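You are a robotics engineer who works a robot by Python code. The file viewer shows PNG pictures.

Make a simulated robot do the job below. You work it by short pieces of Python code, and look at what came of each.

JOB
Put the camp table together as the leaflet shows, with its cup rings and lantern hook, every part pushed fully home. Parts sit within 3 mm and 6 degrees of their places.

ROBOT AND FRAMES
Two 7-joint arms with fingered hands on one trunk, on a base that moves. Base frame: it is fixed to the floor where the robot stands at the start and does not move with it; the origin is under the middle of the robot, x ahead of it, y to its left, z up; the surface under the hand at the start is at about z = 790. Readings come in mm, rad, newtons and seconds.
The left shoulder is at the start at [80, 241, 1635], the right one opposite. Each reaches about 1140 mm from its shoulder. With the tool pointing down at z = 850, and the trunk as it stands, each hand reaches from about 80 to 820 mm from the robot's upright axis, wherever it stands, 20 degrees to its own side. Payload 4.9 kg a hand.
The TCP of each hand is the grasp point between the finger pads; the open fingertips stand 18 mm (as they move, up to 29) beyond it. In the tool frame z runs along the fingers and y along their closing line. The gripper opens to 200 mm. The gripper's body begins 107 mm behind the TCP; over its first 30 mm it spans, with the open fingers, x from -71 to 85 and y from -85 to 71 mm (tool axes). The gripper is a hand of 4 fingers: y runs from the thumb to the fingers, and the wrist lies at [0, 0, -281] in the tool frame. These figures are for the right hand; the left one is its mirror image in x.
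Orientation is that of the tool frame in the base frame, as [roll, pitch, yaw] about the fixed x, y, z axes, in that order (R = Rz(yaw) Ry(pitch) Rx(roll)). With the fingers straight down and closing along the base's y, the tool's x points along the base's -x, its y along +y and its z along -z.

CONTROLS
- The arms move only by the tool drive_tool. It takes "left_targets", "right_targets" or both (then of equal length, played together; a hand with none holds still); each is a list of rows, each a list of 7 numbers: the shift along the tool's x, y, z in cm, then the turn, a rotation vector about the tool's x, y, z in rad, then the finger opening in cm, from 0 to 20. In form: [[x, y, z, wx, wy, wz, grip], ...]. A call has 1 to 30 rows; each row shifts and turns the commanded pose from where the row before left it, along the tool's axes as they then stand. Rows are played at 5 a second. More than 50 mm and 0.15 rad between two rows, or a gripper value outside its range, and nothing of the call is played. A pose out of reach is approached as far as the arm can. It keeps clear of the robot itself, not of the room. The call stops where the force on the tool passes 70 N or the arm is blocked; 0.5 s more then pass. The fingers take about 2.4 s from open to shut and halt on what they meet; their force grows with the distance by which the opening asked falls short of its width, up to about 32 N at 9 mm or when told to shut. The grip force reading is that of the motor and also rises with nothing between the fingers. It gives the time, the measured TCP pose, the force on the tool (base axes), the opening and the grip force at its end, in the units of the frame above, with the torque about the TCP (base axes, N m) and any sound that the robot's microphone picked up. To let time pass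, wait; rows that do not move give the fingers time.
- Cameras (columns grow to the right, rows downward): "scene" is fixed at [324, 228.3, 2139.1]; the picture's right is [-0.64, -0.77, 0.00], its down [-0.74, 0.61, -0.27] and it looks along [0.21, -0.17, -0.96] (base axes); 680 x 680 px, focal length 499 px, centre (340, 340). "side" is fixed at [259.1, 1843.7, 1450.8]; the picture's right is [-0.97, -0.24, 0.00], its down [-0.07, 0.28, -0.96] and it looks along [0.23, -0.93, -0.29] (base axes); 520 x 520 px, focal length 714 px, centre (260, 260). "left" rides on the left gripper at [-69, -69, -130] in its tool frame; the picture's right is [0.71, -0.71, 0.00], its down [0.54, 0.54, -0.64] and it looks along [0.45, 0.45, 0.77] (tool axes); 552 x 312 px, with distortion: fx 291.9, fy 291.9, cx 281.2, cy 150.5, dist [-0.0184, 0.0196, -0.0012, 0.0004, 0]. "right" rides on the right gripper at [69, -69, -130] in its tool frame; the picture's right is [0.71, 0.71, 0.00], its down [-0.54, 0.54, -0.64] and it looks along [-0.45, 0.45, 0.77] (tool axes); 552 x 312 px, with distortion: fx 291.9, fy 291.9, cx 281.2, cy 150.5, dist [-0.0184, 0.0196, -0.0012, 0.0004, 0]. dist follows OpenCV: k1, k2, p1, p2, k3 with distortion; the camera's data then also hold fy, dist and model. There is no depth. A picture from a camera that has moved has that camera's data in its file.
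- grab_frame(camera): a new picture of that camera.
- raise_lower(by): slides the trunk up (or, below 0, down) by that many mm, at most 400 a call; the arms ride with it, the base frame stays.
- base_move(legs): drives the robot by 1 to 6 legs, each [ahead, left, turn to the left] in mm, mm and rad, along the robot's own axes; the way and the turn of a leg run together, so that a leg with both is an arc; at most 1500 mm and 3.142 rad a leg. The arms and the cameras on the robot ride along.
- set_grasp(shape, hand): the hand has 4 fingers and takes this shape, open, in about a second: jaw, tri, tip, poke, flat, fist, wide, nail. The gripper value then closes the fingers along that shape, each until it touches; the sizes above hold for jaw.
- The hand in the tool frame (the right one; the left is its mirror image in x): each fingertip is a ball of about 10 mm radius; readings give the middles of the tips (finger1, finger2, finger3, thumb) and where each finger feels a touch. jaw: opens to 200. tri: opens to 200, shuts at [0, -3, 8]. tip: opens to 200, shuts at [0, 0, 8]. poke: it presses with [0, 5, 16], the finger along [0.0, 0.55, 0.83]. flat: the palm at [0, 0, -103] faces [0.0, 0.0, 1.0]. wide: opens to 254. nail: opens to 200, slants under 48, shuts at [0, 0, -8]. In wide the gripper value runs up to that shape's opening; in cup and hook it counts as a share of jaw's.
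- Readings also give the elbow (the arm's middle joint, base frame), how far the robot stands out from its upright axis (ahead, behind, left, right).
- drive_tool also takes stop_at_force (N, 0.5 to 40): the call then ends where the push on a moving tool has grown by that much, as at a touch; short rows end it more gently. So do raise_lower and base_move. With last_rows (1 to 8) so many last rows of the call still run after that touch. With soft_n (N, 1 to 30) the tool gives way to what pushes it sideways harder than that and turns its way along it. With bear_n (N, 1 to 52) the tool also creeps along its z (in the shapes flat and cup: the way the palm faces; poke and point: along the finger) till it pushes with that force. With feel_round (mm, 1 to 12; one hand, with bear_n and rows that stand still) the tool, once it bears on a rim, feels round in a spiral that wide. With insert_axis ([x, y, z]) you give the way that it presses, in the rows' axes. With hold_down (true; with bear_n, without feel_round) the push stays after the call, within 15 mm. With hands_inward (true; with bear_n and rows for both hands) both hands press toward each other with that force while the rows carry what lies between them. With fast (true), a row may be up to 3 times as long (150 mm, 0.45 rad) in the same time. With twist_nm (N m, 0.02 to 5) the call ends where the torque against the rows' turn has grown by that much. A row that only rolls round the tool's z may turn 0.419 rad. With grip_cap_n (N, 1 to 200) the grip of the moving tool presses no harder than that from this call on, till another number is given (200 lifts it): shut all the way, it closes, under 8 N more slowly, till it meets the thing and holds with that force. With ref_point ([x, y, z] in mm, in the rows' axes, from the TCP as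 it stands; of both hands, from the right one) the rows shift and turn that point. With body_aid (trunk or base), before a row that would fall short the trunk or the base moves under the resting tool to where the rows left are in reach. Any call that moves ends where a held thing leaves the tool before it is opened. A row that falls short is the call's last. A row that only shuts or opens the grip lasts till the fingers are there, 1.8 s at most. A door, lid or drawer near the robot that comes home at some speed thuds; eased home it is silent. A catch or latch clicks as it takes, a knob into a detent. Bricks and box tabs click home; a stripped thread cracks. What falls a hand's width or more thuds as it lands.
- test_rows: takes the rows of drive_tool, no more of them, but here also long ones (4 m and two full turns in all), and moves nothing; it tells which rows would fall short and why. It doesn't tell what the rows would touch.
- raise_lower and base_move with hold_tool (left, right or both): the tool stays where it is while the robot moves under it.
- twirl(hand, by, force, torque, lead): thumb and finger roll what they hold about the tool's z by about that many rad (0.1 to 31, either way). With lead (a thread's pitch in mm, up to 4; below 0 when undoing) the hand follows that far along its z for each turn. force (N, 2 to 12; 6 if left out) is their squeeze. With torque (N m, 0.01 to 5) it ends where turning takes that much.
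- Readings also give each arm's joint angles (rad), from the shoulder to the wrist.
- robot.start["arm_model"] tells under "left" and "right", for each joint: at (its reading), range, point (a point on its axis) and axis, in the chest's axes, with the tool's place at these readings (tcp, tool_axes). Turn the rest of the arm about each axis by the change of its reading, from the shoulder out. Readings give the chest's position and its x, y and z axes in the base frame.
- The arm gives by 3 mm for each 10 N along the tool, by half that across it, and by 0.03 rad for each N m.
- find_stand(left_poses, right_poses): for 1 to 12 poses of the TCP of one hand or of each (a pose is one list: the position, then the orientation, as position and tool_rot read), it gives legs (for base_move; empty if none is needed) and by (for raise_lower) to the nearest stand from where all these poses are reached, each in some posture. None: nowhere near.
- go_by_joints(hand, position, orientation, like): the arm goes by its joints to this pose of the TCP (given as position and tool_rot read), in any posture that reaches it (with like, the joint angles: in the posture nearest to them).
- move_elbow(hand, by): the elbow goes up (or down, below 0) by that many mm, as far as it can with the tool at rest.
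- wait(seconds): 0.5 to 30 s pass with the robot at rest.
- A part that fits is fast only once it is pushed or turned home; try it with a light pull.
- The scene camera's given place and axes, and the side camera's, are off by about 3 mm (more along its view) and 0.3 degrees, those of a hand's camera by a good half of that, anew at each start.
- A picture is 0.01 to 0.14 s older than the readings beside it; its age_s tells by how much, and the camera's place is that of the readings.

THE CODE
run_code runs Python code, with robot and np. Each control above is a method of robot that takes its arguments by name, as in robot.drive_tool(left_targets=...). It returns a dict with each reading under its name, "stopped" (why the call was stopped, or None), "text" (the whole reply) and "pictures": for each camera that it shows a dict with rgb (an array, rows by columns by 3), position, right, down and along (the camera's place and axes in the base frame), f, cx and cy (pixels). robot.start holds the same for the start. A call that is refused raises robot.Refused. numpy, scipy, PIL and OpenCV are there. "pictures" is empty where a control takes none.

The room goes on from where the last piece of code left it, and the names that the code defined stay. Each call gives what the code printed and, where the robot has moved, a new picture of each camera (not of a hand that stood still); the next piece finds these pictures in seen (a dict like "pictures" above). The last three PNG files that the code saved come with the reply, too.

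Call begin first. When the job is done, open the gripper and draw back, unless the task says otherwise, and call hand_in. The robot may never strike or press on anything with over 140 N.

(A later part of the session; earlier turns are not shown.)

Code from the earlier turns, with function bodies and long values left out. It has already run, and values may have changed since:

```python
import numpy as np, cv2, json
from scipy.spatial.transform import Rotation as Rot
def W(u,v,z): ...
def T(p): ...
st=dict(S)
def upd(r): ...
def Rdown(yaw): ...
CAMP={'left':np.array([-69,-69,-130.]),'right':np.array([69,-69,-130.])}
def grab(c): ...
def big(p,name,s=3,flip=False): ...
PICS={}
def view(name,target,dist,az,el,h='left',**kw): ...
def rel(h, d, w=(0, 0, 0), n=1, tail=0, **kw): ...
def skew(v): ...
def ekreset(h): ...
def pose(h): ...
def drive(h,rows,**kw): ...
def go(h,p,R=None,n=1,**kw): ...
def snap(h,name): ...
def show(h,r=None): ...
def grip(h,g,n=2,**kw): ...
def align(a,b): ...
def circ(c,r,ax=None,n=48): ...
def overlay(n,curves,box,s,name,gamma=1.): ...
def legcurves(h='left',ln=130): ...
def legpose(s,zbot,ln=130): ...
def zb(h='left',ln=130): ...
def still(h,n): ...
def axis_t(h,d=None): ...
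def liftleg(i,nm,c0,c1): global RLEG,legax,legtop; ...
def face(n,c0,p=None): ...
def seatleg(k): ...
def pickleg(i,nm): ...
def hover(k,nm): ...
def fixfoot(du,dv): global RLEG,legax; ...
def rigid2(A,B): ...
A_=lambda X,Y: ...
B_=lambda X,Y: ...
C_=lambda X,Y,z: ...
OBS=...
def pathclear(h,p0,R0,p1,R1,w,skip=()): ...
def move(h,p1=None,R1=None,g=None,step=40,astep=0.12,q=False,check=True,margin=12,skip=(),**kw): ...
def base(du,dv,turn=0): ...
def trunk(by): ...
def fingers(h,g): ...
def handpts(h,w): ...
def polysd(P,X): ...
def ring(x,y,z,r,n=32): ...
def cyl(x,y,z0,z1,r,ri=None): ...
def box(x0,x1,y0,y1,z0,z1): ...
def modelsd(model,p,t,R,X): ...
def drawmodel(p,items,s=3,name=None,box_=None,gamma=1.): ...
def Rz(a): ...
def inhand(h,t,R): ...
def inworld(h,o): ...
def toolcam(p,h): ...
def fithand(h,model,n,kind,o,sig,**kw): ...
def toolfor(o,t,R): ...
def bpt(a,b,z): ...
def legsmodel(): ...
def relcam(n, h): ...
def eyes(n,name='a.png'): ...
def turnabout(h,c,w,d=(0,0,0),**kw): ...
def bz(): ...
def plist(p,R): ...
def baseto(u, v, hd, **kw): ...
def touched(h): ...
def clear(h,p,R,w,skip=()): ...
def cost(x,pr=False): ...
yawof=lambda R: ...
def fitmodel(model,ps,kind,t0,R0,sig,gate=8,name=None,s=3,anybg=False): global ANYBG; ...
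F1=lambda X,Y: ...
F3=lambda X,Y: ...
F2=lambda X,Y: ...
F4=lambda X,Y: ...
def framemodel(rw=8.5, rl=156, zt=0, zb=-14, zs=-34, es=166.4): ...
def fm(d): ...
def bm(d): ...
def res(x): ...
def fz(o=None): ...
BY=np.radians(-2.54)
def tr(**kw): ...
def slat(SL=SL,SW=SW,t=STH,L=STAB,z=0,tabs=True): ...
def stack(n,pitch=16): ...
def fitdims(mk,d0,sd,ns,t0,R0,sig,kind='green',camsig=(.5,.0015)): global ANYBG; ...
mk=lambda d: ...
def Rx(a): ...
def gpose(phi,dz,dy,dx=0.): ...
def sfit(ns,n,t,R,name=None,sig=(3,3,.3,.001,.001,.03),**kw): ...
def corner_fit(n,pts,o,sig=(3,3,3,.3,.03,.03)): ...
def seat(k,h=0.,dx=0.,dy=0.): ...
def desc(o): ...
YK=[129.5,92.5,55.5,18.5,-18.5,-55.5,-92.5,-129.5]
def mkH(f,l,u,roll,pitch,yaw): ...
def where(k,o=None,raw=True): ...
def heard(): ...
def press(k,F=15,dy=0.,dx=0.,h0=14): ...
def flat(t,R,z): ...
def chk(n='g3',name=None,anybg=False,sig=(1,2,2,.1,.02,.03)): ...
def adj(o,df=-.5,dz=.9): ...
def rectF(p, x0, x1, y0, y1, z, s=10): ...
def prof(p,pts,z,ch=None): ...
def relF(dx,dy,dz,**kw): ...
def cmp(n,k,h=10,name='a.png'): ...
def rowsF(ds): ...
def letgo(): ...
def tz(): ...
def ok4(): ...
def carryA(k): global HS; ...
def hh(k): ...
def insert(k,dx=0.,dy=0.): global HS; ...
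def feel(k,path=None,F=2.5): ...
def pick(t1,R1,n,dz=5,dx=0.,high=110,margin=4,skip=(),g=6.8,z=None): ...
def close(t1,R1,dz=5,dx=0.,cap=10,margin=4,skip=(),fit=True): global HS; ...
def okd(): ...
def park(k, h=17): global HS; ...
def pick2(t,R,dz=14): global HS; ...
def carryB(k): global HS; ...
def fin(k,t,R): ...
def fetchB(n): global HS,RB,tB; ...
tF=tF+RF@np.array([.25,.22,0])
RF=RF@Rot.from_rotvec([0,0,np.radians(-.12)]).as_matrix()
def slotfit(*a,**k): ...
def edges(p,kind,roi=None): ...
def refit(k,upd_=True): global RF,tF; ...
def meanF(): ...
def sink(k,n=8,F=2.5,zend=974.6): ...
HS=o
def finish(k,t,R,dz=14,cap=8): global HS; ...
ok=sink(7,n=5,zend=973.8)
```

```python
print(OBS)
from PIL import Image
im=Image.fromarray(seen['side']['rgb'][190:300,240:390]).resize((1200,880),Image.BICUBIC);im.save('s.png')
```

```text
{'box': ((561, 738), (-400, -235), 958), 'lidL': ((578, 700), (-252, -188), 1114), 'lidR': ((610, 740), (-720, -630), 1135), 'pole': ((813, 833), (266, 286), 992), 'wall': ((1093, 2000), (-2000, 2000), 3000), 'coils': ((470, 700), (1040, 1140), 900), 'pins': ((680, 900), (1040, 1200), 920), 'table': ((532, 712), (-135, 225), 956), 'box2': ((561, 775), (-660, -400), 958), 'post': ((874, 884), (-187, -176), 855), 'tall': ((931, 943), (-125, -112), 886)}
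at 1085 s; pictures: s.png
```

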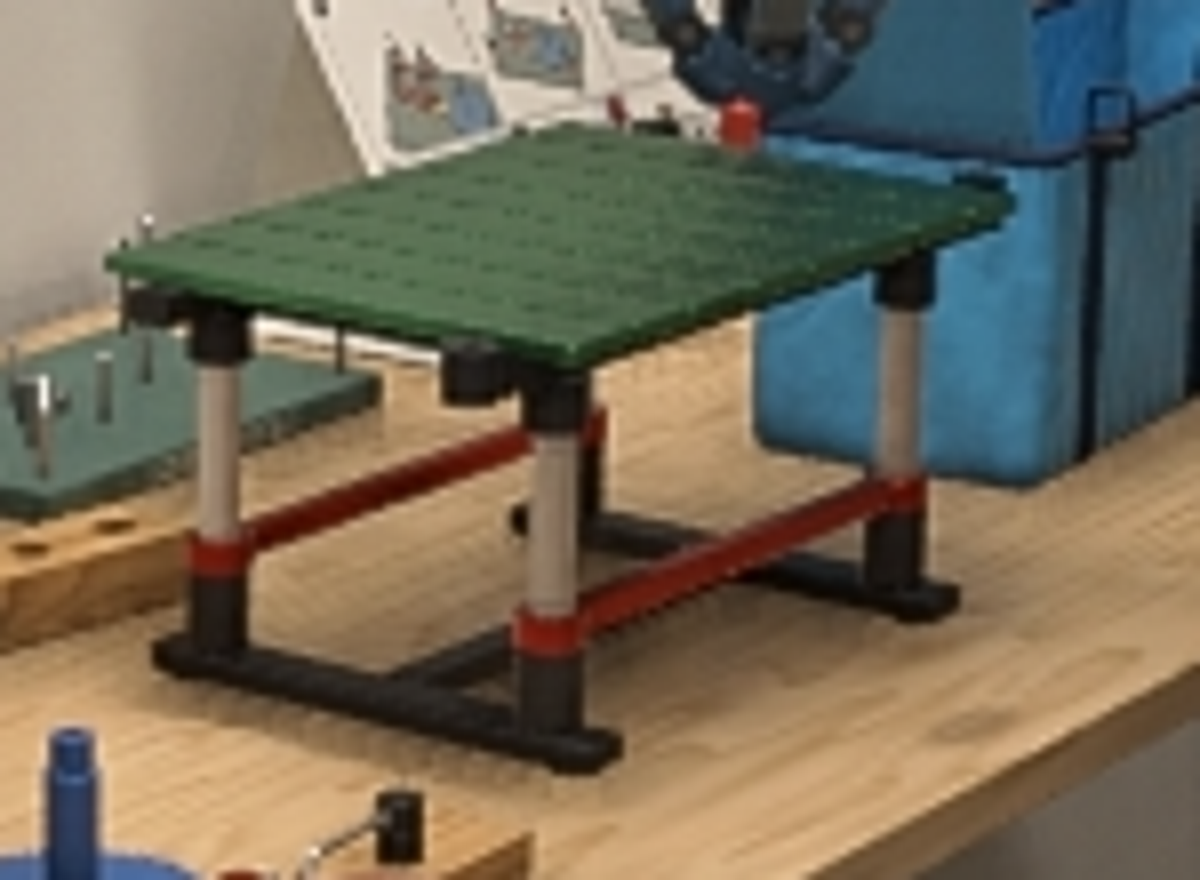

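```python
print(list(PICS.keys())[-40:]);print(YK,T(tF),np.degrees(BY))
```

```text
['s14', 's15', 'f1', 'f2', 'f3', 'f4', 'f5', 'f6', 'f7', 'f8', 'f9', 'f10', 'f11', 'f12', 'f13', 'f0', 'sd', 'sa0', 'sa1', 'sa2', 'j55', 'n46', 'n34', 't34', 'sa3', 'sa4', 'sa5', 'g0', 'g5', 'h0', 'h1', 'h2', 'h3', 'h4', 'i0', 'h5', 'r0', 'sb0', 'sb1', 'sb2']
[129.5, 92.5, 55.5, 18.5, -18.5, -55.5, -92.5, -129.5] [621.07  44.62 947.8 ] -2.54
at 1085 s; pictures: none, as the robot has not moved
```

```python
rel('left',(-20,40,70),n=3)
fingers('left',14)
for n,tg in (('v0',(545,-50,930)),('v1',(550,130,930))):
    view(n,tg,230,0,25)
    print(T(pose('left')[0]),T(PICS[n]['position']))
    big(PICS[n],n+'.png',3)
```

```text
Traceback (most recent call last):
  File "code156", line 4, in <module>
    view(n,tg,230,0,25)
    ~~~~^^^^^^^^^^^^^^^
  File "code9", line 7, in view
    move(h,p,R,q=True,**kw);return snap(h,name)
    ~~~~^^^^^^^^^^^^^^^^^^^
  File "code37", line 32, in move
    if c_[0]<margin: raise RuntimeError('clearance %s'%(c_,))
                     ^^^^^^^^^^^^^^^^^^^^^^^^^^^^^^^^^^^^^^^^
RuntimeError: clearance (0.5, 'table')
at 1088 s; pictures: scene, left, side
```

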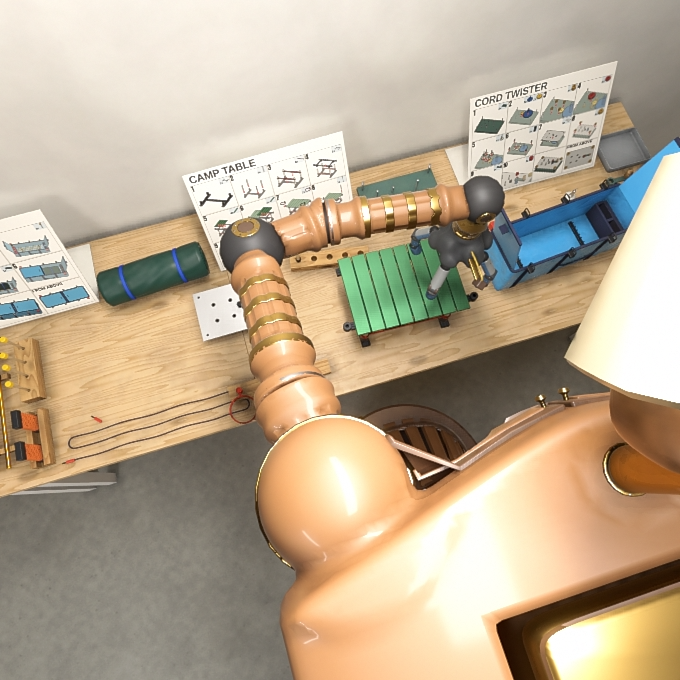

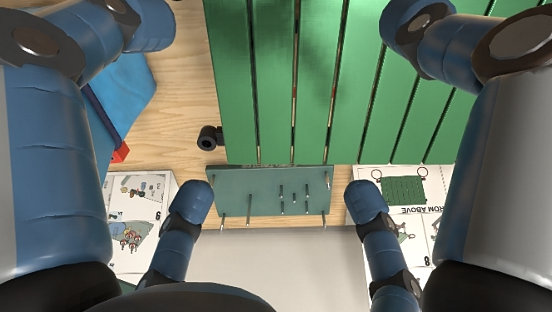

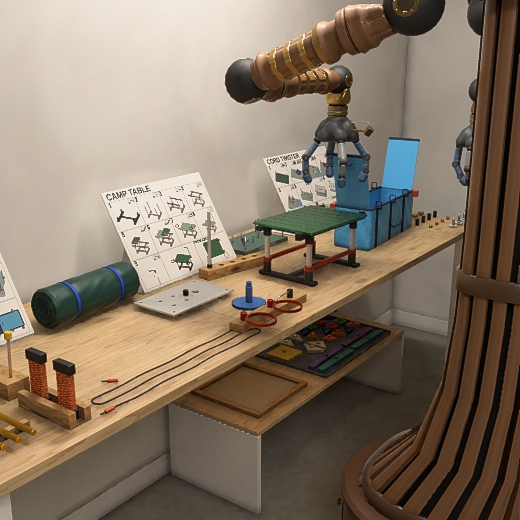

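```python
OBS['table']=((510,732),(-140,230),956)
move('left',W(480,-40,1060),q=True)
for n,tg in (('v0',(525,-40,935)),('v1',(530,130,935))):
    view(n,tg,270,0,20)
    print(T(pose('left')[0]),T(PICS[n]['position']))
    big(PICS[n],n+'.png',3,flip=True)
```

```text
[420.68 -40.1  963.78] [ 270.91  -38.85 1026.09]
[425.31 129.95 963.41] [ 275.73  131.6  1025.77]
at 1092 s; pictures: scene, left, side, v0.png, v1.png
```

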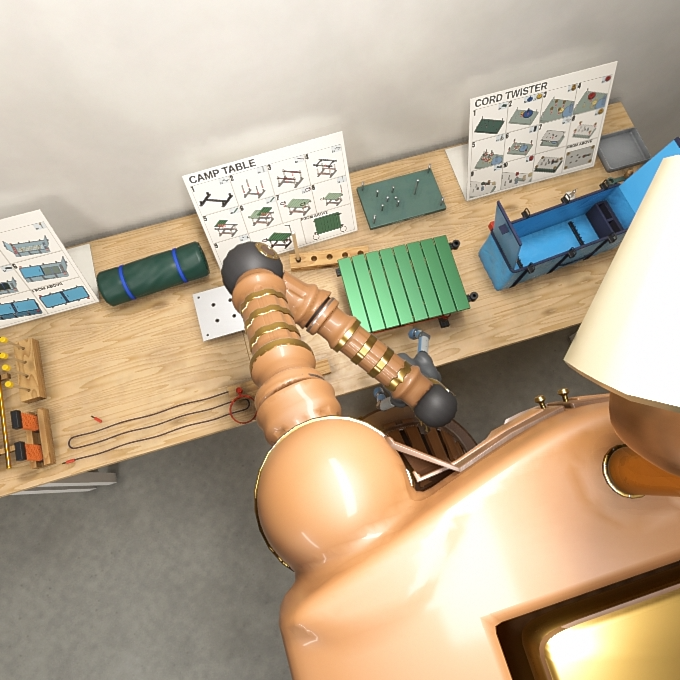

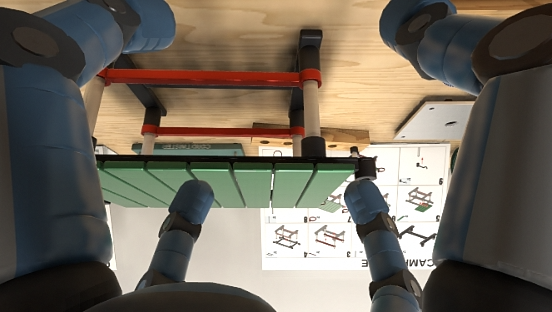

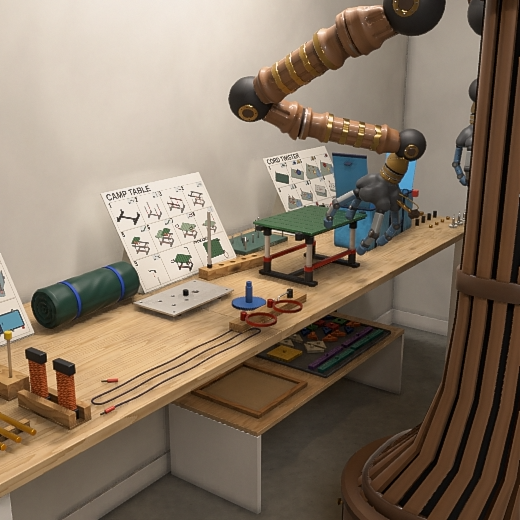

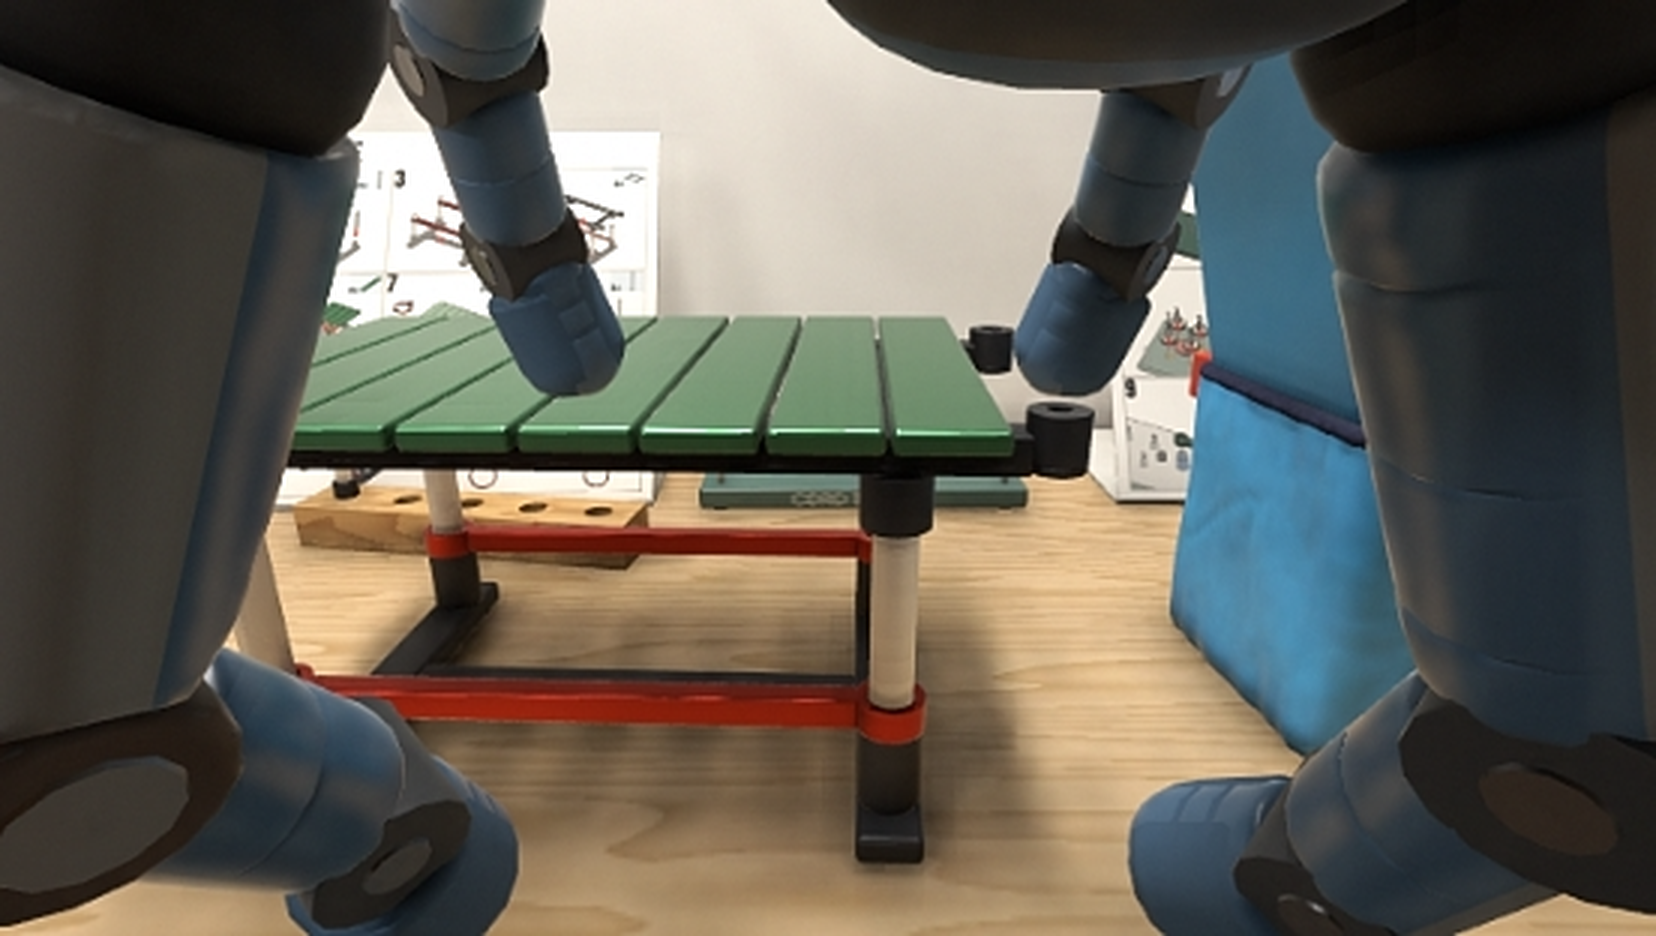

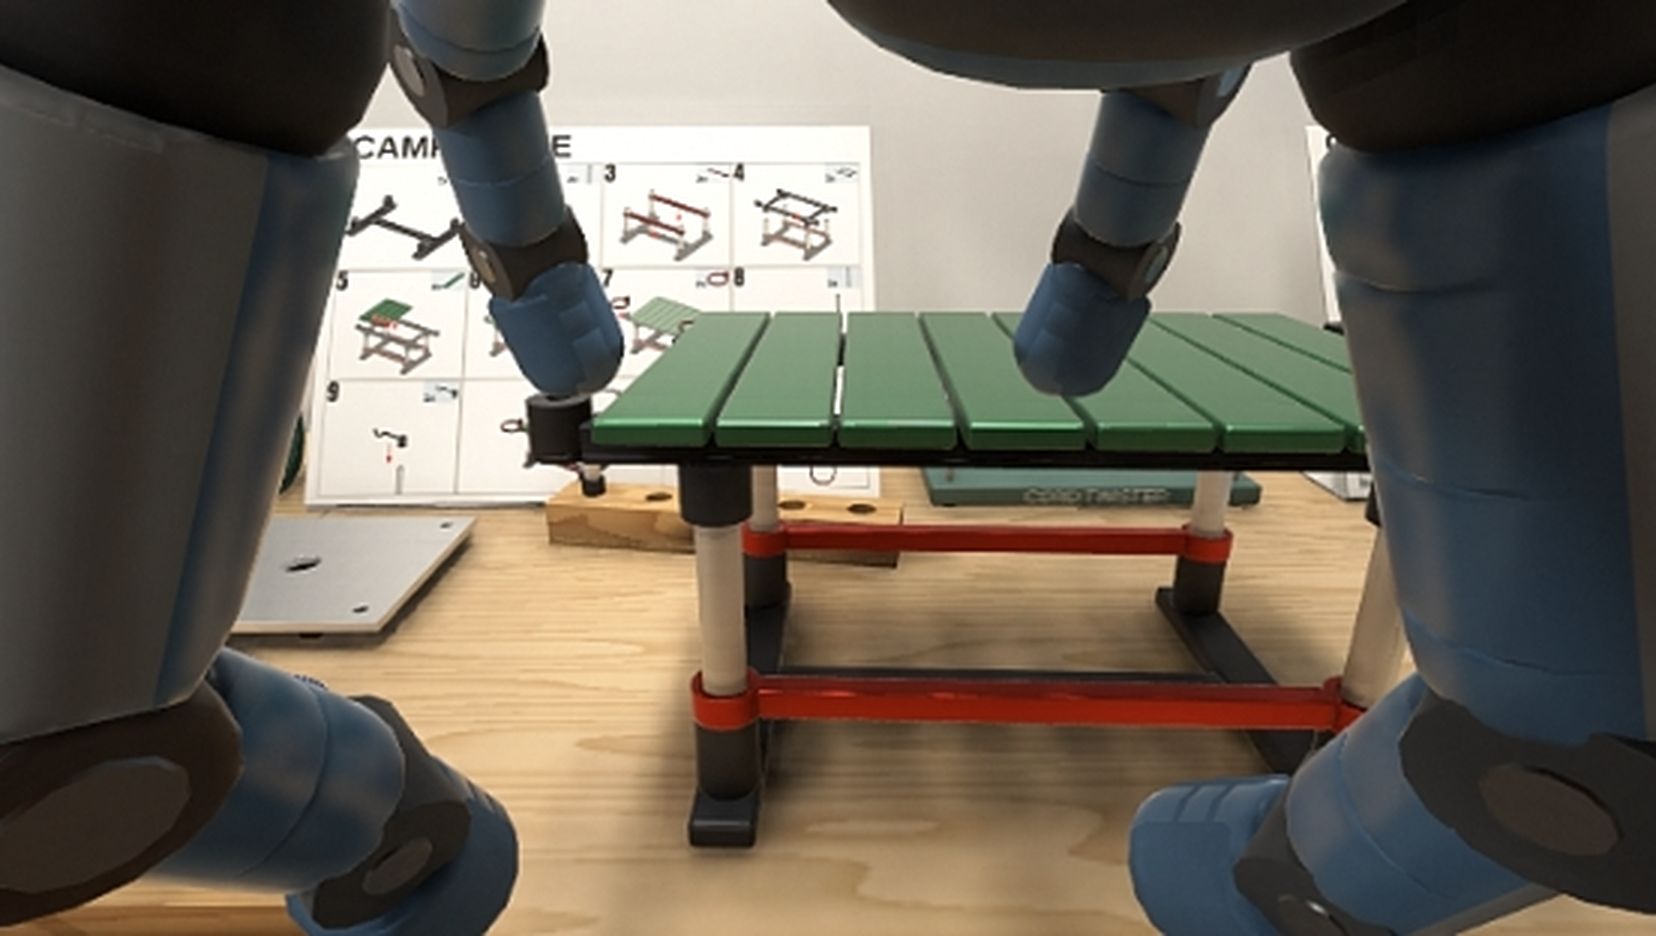

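```python
move('left',W(450,100,1030),q=True)
move('left',W(615,-40,1030),Rdown(np.radians(-135)+BY),q=True)
fingers('left',.4)
print(press(7,F=6,dy=0)); rel('left',(0,0,25),n=2); ekreset('left')
print(press(4,F=10,dy=0)); rel('left',(0,0,25),n=2); ekreset('left')
print(press(3,F=10,dy=0)); rel('left',(0,0,25),n=2); ekreset('left')
print(st['text'])
```

```text
left t 1100.1 uvz [613.96 -84.63 988.5 ] est [614.61 -84.69 987.93] zax [-0.0, 0.0, -1.0] yaw -137.5 F [ 0.93 -0.15 -0.1 ] M [ 0.02 -0.   -0.01] w 5.2 gf 0.2  
press 7 touch 0.5 end 0.3 [] [] [0.74 0.31 5.1 ] [[-12.5, 0.0, 7.2], [-0.1, 12.0, 7.4], [12.3, 0.6, 7.4], [0.1, -12.0, 7.3]]
[]
left t 1105.7 uvz [621.18  26.67 988.2 ] est [620.74  26.41 987.91] zax [-0.0, -0.002, -1.0] yaw -137.6 F [-0.   1.3  0.6] M [-0.02  0.02  0.01] w 3.9 gf 0.1  
press 4 touch 2.7 end 1.8 [] [] [-0.53  0.75 11.6 ] [[-13.5, 0.1, 8.9], [0.1, 12.9, 7.7], [12.7, -0.2, 9.1], [0.1, -12.0, 7.3]]
[]
left t 1111.0 uvz [620.28  64.34 988.1 ] est [621.12  63.74 987.98] zax [-0.001, 0.002, -1.0] yaw -137.6 F [-0.22  0.78  0.  ] M [ 0.02 -0.02 -0.01] w 4.0 gf 0.1  
press 3 touch 0.8 end 0.5 [] [] [-0.75  0.23 10.7 ] [[-13.5, 0.1, 8.9], [0.4, 12.0, 9.4], [12.7, -0.2, 9.1], [0.1, -12.0, 7.3]]
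[]
time: 1115.5
left_position: [596.9, -180.2, 996.9]
left_tool_rot: [-3.138, -0.001, 0.343]
left_ft_force: [0.2, -0.5, 0.6]
left_torque: [0.0, 0.01, -0.01]
left_gripper_width: 4.2
left_finger_force: 0.1
left_shape: jaw
left_fingertips: [[-13.5, 0.1, 8.9], [0.8, 12.7, 8.5], [12.5, 0.0, 7.5], [0.1, -12.0, 7.3]]
left_joint angles: [0.374, 1.267, -1.918, 1.897, 1.161, -1.36, 0.792]
left_elbow: [733.2, 201.3, 1382.1]
right_position: [118.5, -513.7, 1031.6]
right_tool_rot: [3.141, -0.001, 2.744]
right_ft_force: [-0.4, -1.4, -0.1]
right_torque: [0.0, -0.01, -0.01]
right_gripper_width: 30.5
right_finger_force: 0.0
right_shape: jaw
right_fingertips: [[24.5, -0.3, 7.8], [-0.1, 25.2, 6.8], [-24.4, -0.4, 7.8], [-0.1, -24.7, 7.7]]
right_joint angles: [1.868, 1.906, -2.545, 2.423, 0.96, -0.705, -0.904]
right_elbow: [-133.5, -541.6, 1642.8]
left joints allow a turn about the tool's z of: [3.84, -2.793]
trunk travel left (down, up): [-547.0, 293.0]
robot x, y, heading: [145.6, 61.6, -0.405]
stands out: [592.0, 300.0, 428.0, 742.0]
chest position: [147.7, 53.7, 1529.0]
chest axes: [[0.9219, -0.3875, -0.0024], [0.3875, 0.9219, 0.002], [0.0014, -0.0028, 1.0]]
at 1116 s; pictures: scene, left, side
```

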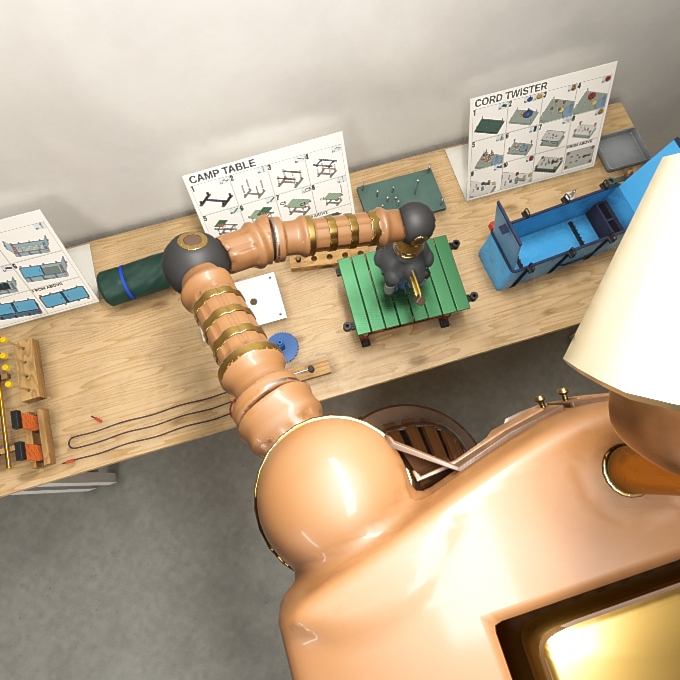

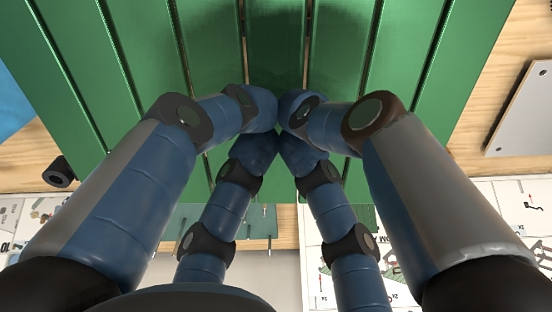

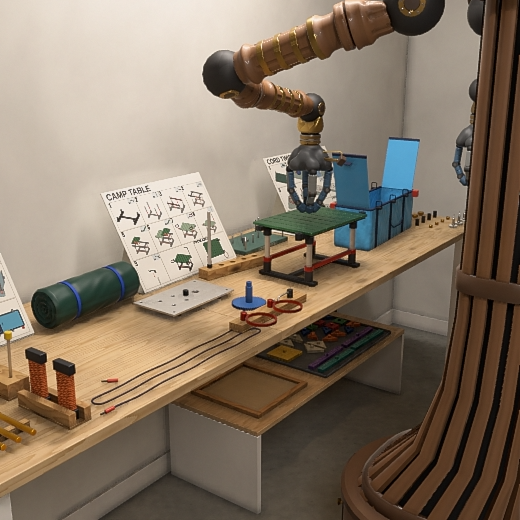

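```python
def Fp(x,y,z): return tF+RF@np.array([x,y,z],float)
def toF(p): return RF.T@(np.array(p)-tF)
def tipsF(h='left'):
    p,R=pose(h);return np.round([toF(p+R@np.array(t)) for t in st[h+'_fingertips']],1)
for yaw in(-90,-180):
    R=Rot.from_rotvec(-np.radians(55)*RF[:,1]).as_matrix()@Rdown(np.radians(yaw)+BY)
    print(yaw,np.round(RF.T@R,2),np.round(RF.T@R@CAMP['left']))
```

```text
-90 [[-0.    0.57  0.82]
 [ 1.    0.    0.  ]
 [-0.    0.82 -0.57]] [-146.  -69.   18.]
-180 [[ 0.57  0.    0.82]
 [ 0.   -1.    0.  ]
 [ 0.82  0.   -0.57]] [-146.   69.   18.]
at 1116 s; pictures: none, as the robot has not moved
```

```python
RL=Rot.from_rotvec(-np.radians(55)*RF[:,1]).as_matrix()@Rdown(np.radians(-180)+BY)
rel('left',(0,0,50),n=2)
fingers('left',10)
TIP0=np.array(st['left_fingertips'][0]);print(st['left_fingertips'])
def tipto(x,y,z,R=None,**kw):
    R=RL if R is None else R
    return go('left',Fp(x,y,z)-R@TIP0,R,**kw)
move('left',Fp(-150,-110,120),RL,q=True)
tipto(-150,-129.5,-16,skip=('table',));print(tipsF())
snap('left','q0');big(PICS['q0'],'a.png',3,flip=True)
```

```text
[[-60.6, -0.5, 7.9], [-0.1, 60.2, 8.7], [60.3, 0.4, 7.8], [-0.8, -58.9, 8.2]]
left t 1122.2 uvz [493.43 -78.66 986.5 ] est [493.31 -78.98 986.1 ] zax [0.818, -0.039, -0.573] yaw 177.4 F [ 0.67 -0.05  0.1 ] M [ 0.03 -0.01  0.02] w 99.7 gf 0.0  
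[[-149.9 -129.4  -15.9]
 [-114.4 -189.8   33.4]
 [ -80.7 -129.8   83.2]
 [-115.5  -70.7   32.8]]
at 1122 s; pictures: scene, left, side, a.png
```

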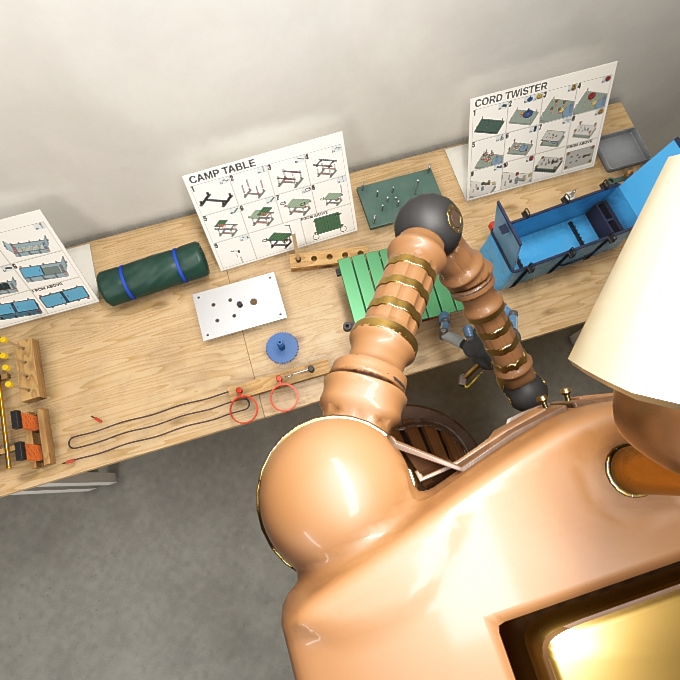

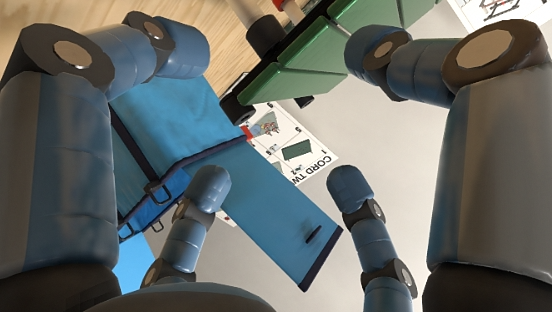

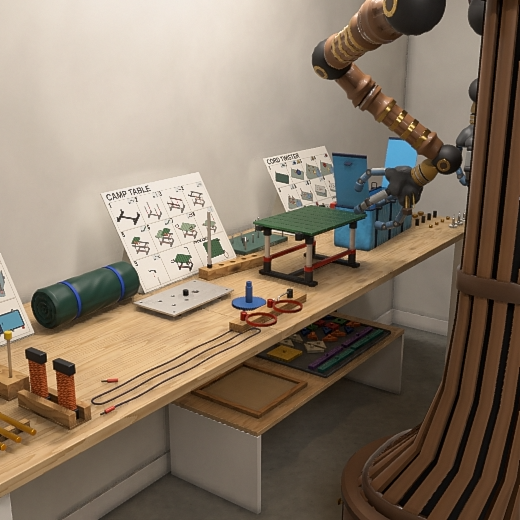

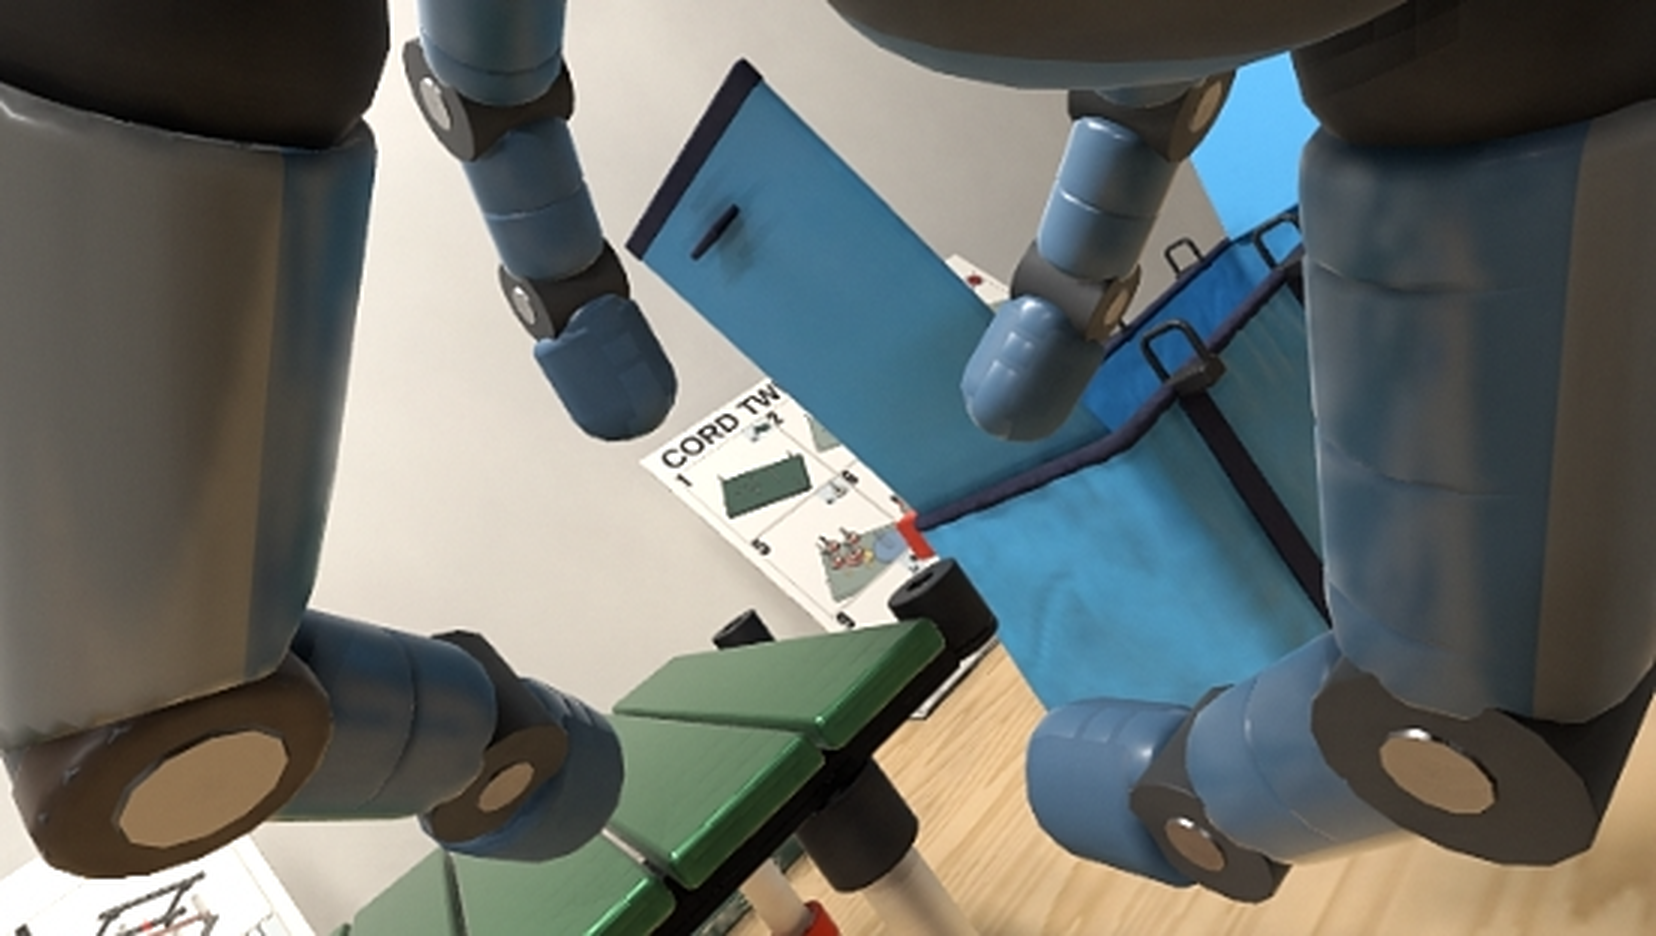

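```python
r=tipto(-101,-129.5,-17,skip=('table',),stop_at_force=3,n=0);print(r['stopped'],tipsF()[0])
def fm(t=0.8):
    r=upd(robot.wait(seconds=t));return meanF()
f0=fm();print(f0,st['text'].split('\n')[-3:])
snap('left','q0');S0=grab('side')
for i in range(12):
    relF(0,0,1.0);f=fm(.5);print(i,tipsF()[0],np.round(f,2),np.round(RF.T@st['left_torque'],2),touched('left'),heard())
    if f[2]<-1.2: break
snap('left','q1');big(PICS['q0'],'a.png',2,flip=True);big(PICS['q1'],'b.png',2,flip=True)
```

```text
left t 1124.7 uvz [541.84 -80.64 985.1 ] est [542.11 -81.26 985.01] zax [0.818, -0.039, -0.573] yaw 177.4 F [ 0.07  0.35 -0.1 ] M [0.03 0.   0.01] w 99.7 gf 0.0  
None [-101.  -129.3  -17. ]
[ 0.02 -0.16 -0.02] ['stands out: [537.0, 300.0, 342.0, 745.0]', 'chest position: [147.0, 51.9, 1531.5]', 'chest axes: [[0.9219, -0.3874, -0.002], [0.3874, 0.9219, 0.0035], [0.0005, -0.004, 1.0]]']
0 [-101.3 -129.2  -15.9] [ 0.1   0.07 -0.13] [-0.01 -0.06  0.03] [] []
1 [-101.3 -129.2  -14.9] [-0.04  0.4   0.06] [ 0.01 -0.03  0.  ] [] []
2 [-101.4 -129.4  -13.9] [-0.22  0.12  0.48] [ 0.01 -0.    0.02] [] []
3 [-101.4 -129.4  -12.9] [-0.04  0.28  0.15] [-0.    0.01 -0.01] [] []
4 [-101.3 -129.5  -12.1] [ 0.09  0.1  -0.13] [ 0.02 -0.    0.  ] [] []
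5 [-101.3 -129.6  -10.9] [-0.19 -0.    0.19] [ 0.02 -0.    0.  ] [] []
6 [-101.3 -129.6   -9.9] [ 0.09 -0.39  0.21] [-0.01  0.05 -0.03] [] []
7 [-101.3 -129.7   -9. ] [ 0.04  0.16 -0.42] [-0.04  0.01  0.02] ['left_touch: [[-53.8, 0.9, 1.8], -, -, -]'] []
8 [-101.4 -129.7   -8.1] [-0.08 -0.48 -0.78] [-0.02 -0.04  0.  ] ['left_touch: [[-54.3, 0.2, 1.9], -, -, -]'] []
9 [ -99.9 -129.9   -7.3] [-0.69  0.13 -1.85] [-0.01 -0.05  0.  ] ['left_touch: [[-54.2, -0.3, 1.8], -, -, -]'] []
at 1135 s; pictures: scene, left, side, a.png, b.png
```

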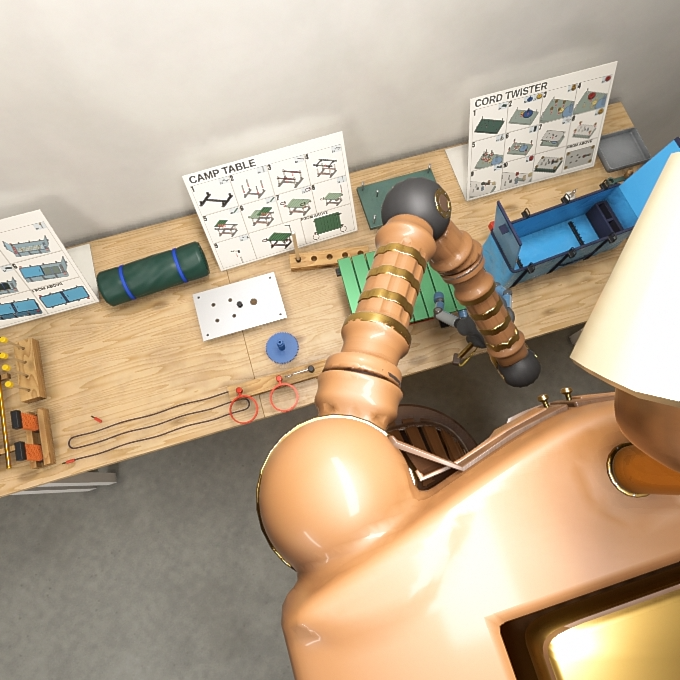

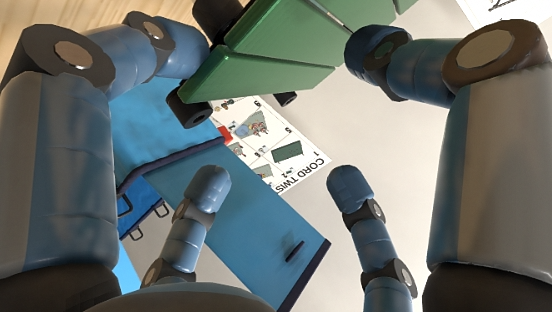

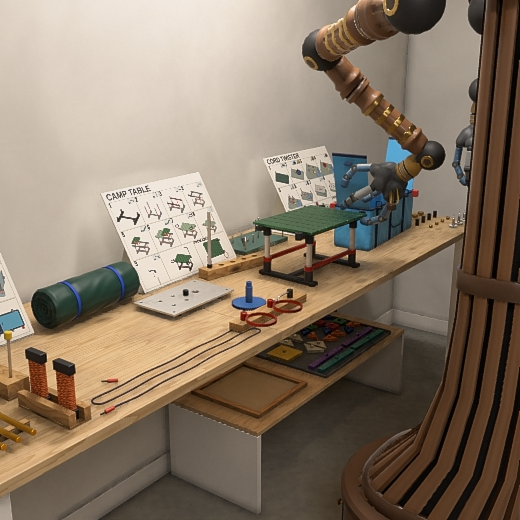

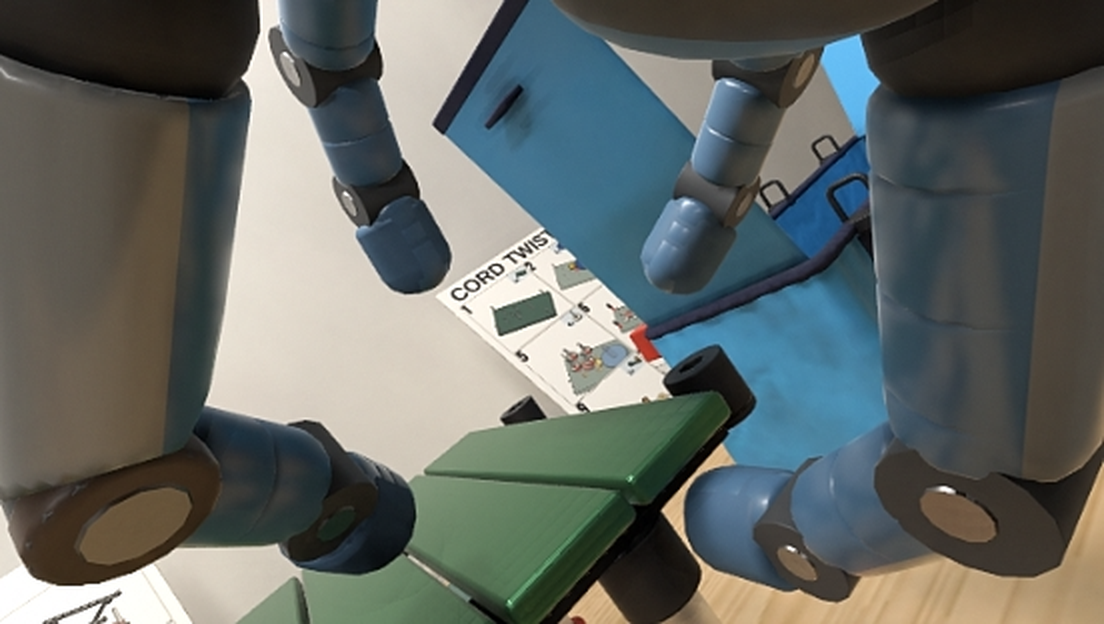

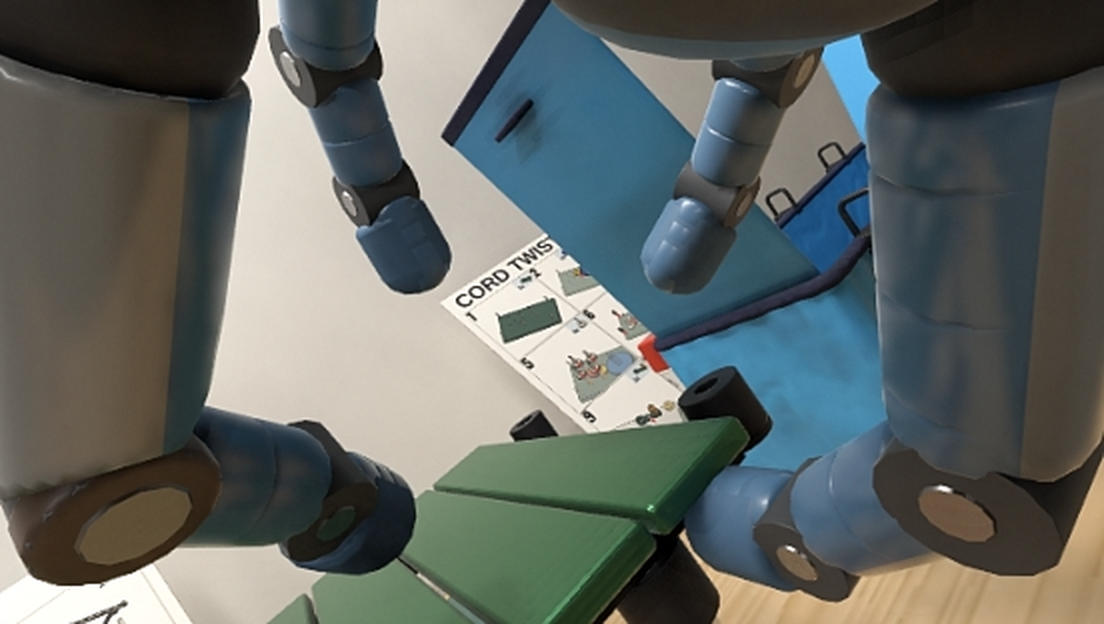

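```python
ims=[]
for i in range(6):
    relF(0,0,1.0);h_=heard();f=fm(.6);print(i,tipsF()[0],np.round(f,2),np.round(RF.T@st['left_torque'],2),touched('left'),h_,heard())
    snap('left','q%d'%(i+2));ims.append(PICS['q%d'%(i+2)]['rgb'][:130,150:340][::-1,::-1])
    if f[2]<-4.5 or h_ or heard(): break
while len(ims)<6: ims.append(ims[-1]*0)
im=np.vstack([np.hstack(ims[:3]),np.hstack(ims[3:])]).astype(np.uint8);Image.fromarray(im).resize((im.shape[1]*3,im.shape[0]*3),Image.BICUBIC).save('a.png')
S1=grab('side')
im=np.hstack([S0['rgb'][190:300,240:390],S1['rgb'][190:300,240:390]]).astype(np.uint8);Image.fromarray(im).resize((im.shape[1]*6,im.shape[0]*6),Image.BICUBIC).save('b.png')
```

```text
0 [ -99.9 -129.9   -6.4] [ 0.24 -0.32 -2.39] [-0.02 -0.03  0.01] ['left_touch: [[-53.3, 1.0, 4.1], -, -, -]'] [] []
1 [-100.4 -130.2   -4.8] [ 0.    0.2  -1.58] [-0.   -0.02  0.01] ['left_touch: [[-53.4, 0.0, 4.3], -, -, -]'] [] []
2 [-100.5 -130.3   -4. ] [ 0.23 -0.12 -2.31] [ 0.01 -0.07 -0.02] ['left_touch: [[-52.9, -0.4, 4.4], -, -, -]'] [] []
3 [-100.3 -130.6   -2.8] [ 0.28 -0.21 -2.27] [-0.   -0.07 -0.02] ['left_touch: [[-53.6, 0.0, 4.5], -, -, -]'] [] []
4 [-100.2 -130.1   -2.1] [ 0.85  0.1  -2.31] [-0.02 -0.08 -0.02] ['left_touch: [[-52.3, 0.1, 3.4], -, -, -]'] [] []
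5 [ -99.9 -129.7   -1.3] [ 0.46 -0.34 -1.98] [-0.03 -0.04  0.02] ['left_touch: [[-52.6, 0.0, 4.5], -, -, -]'] [] []
at 1142 s; pictures: scene, left, side, a.png, b.png
```

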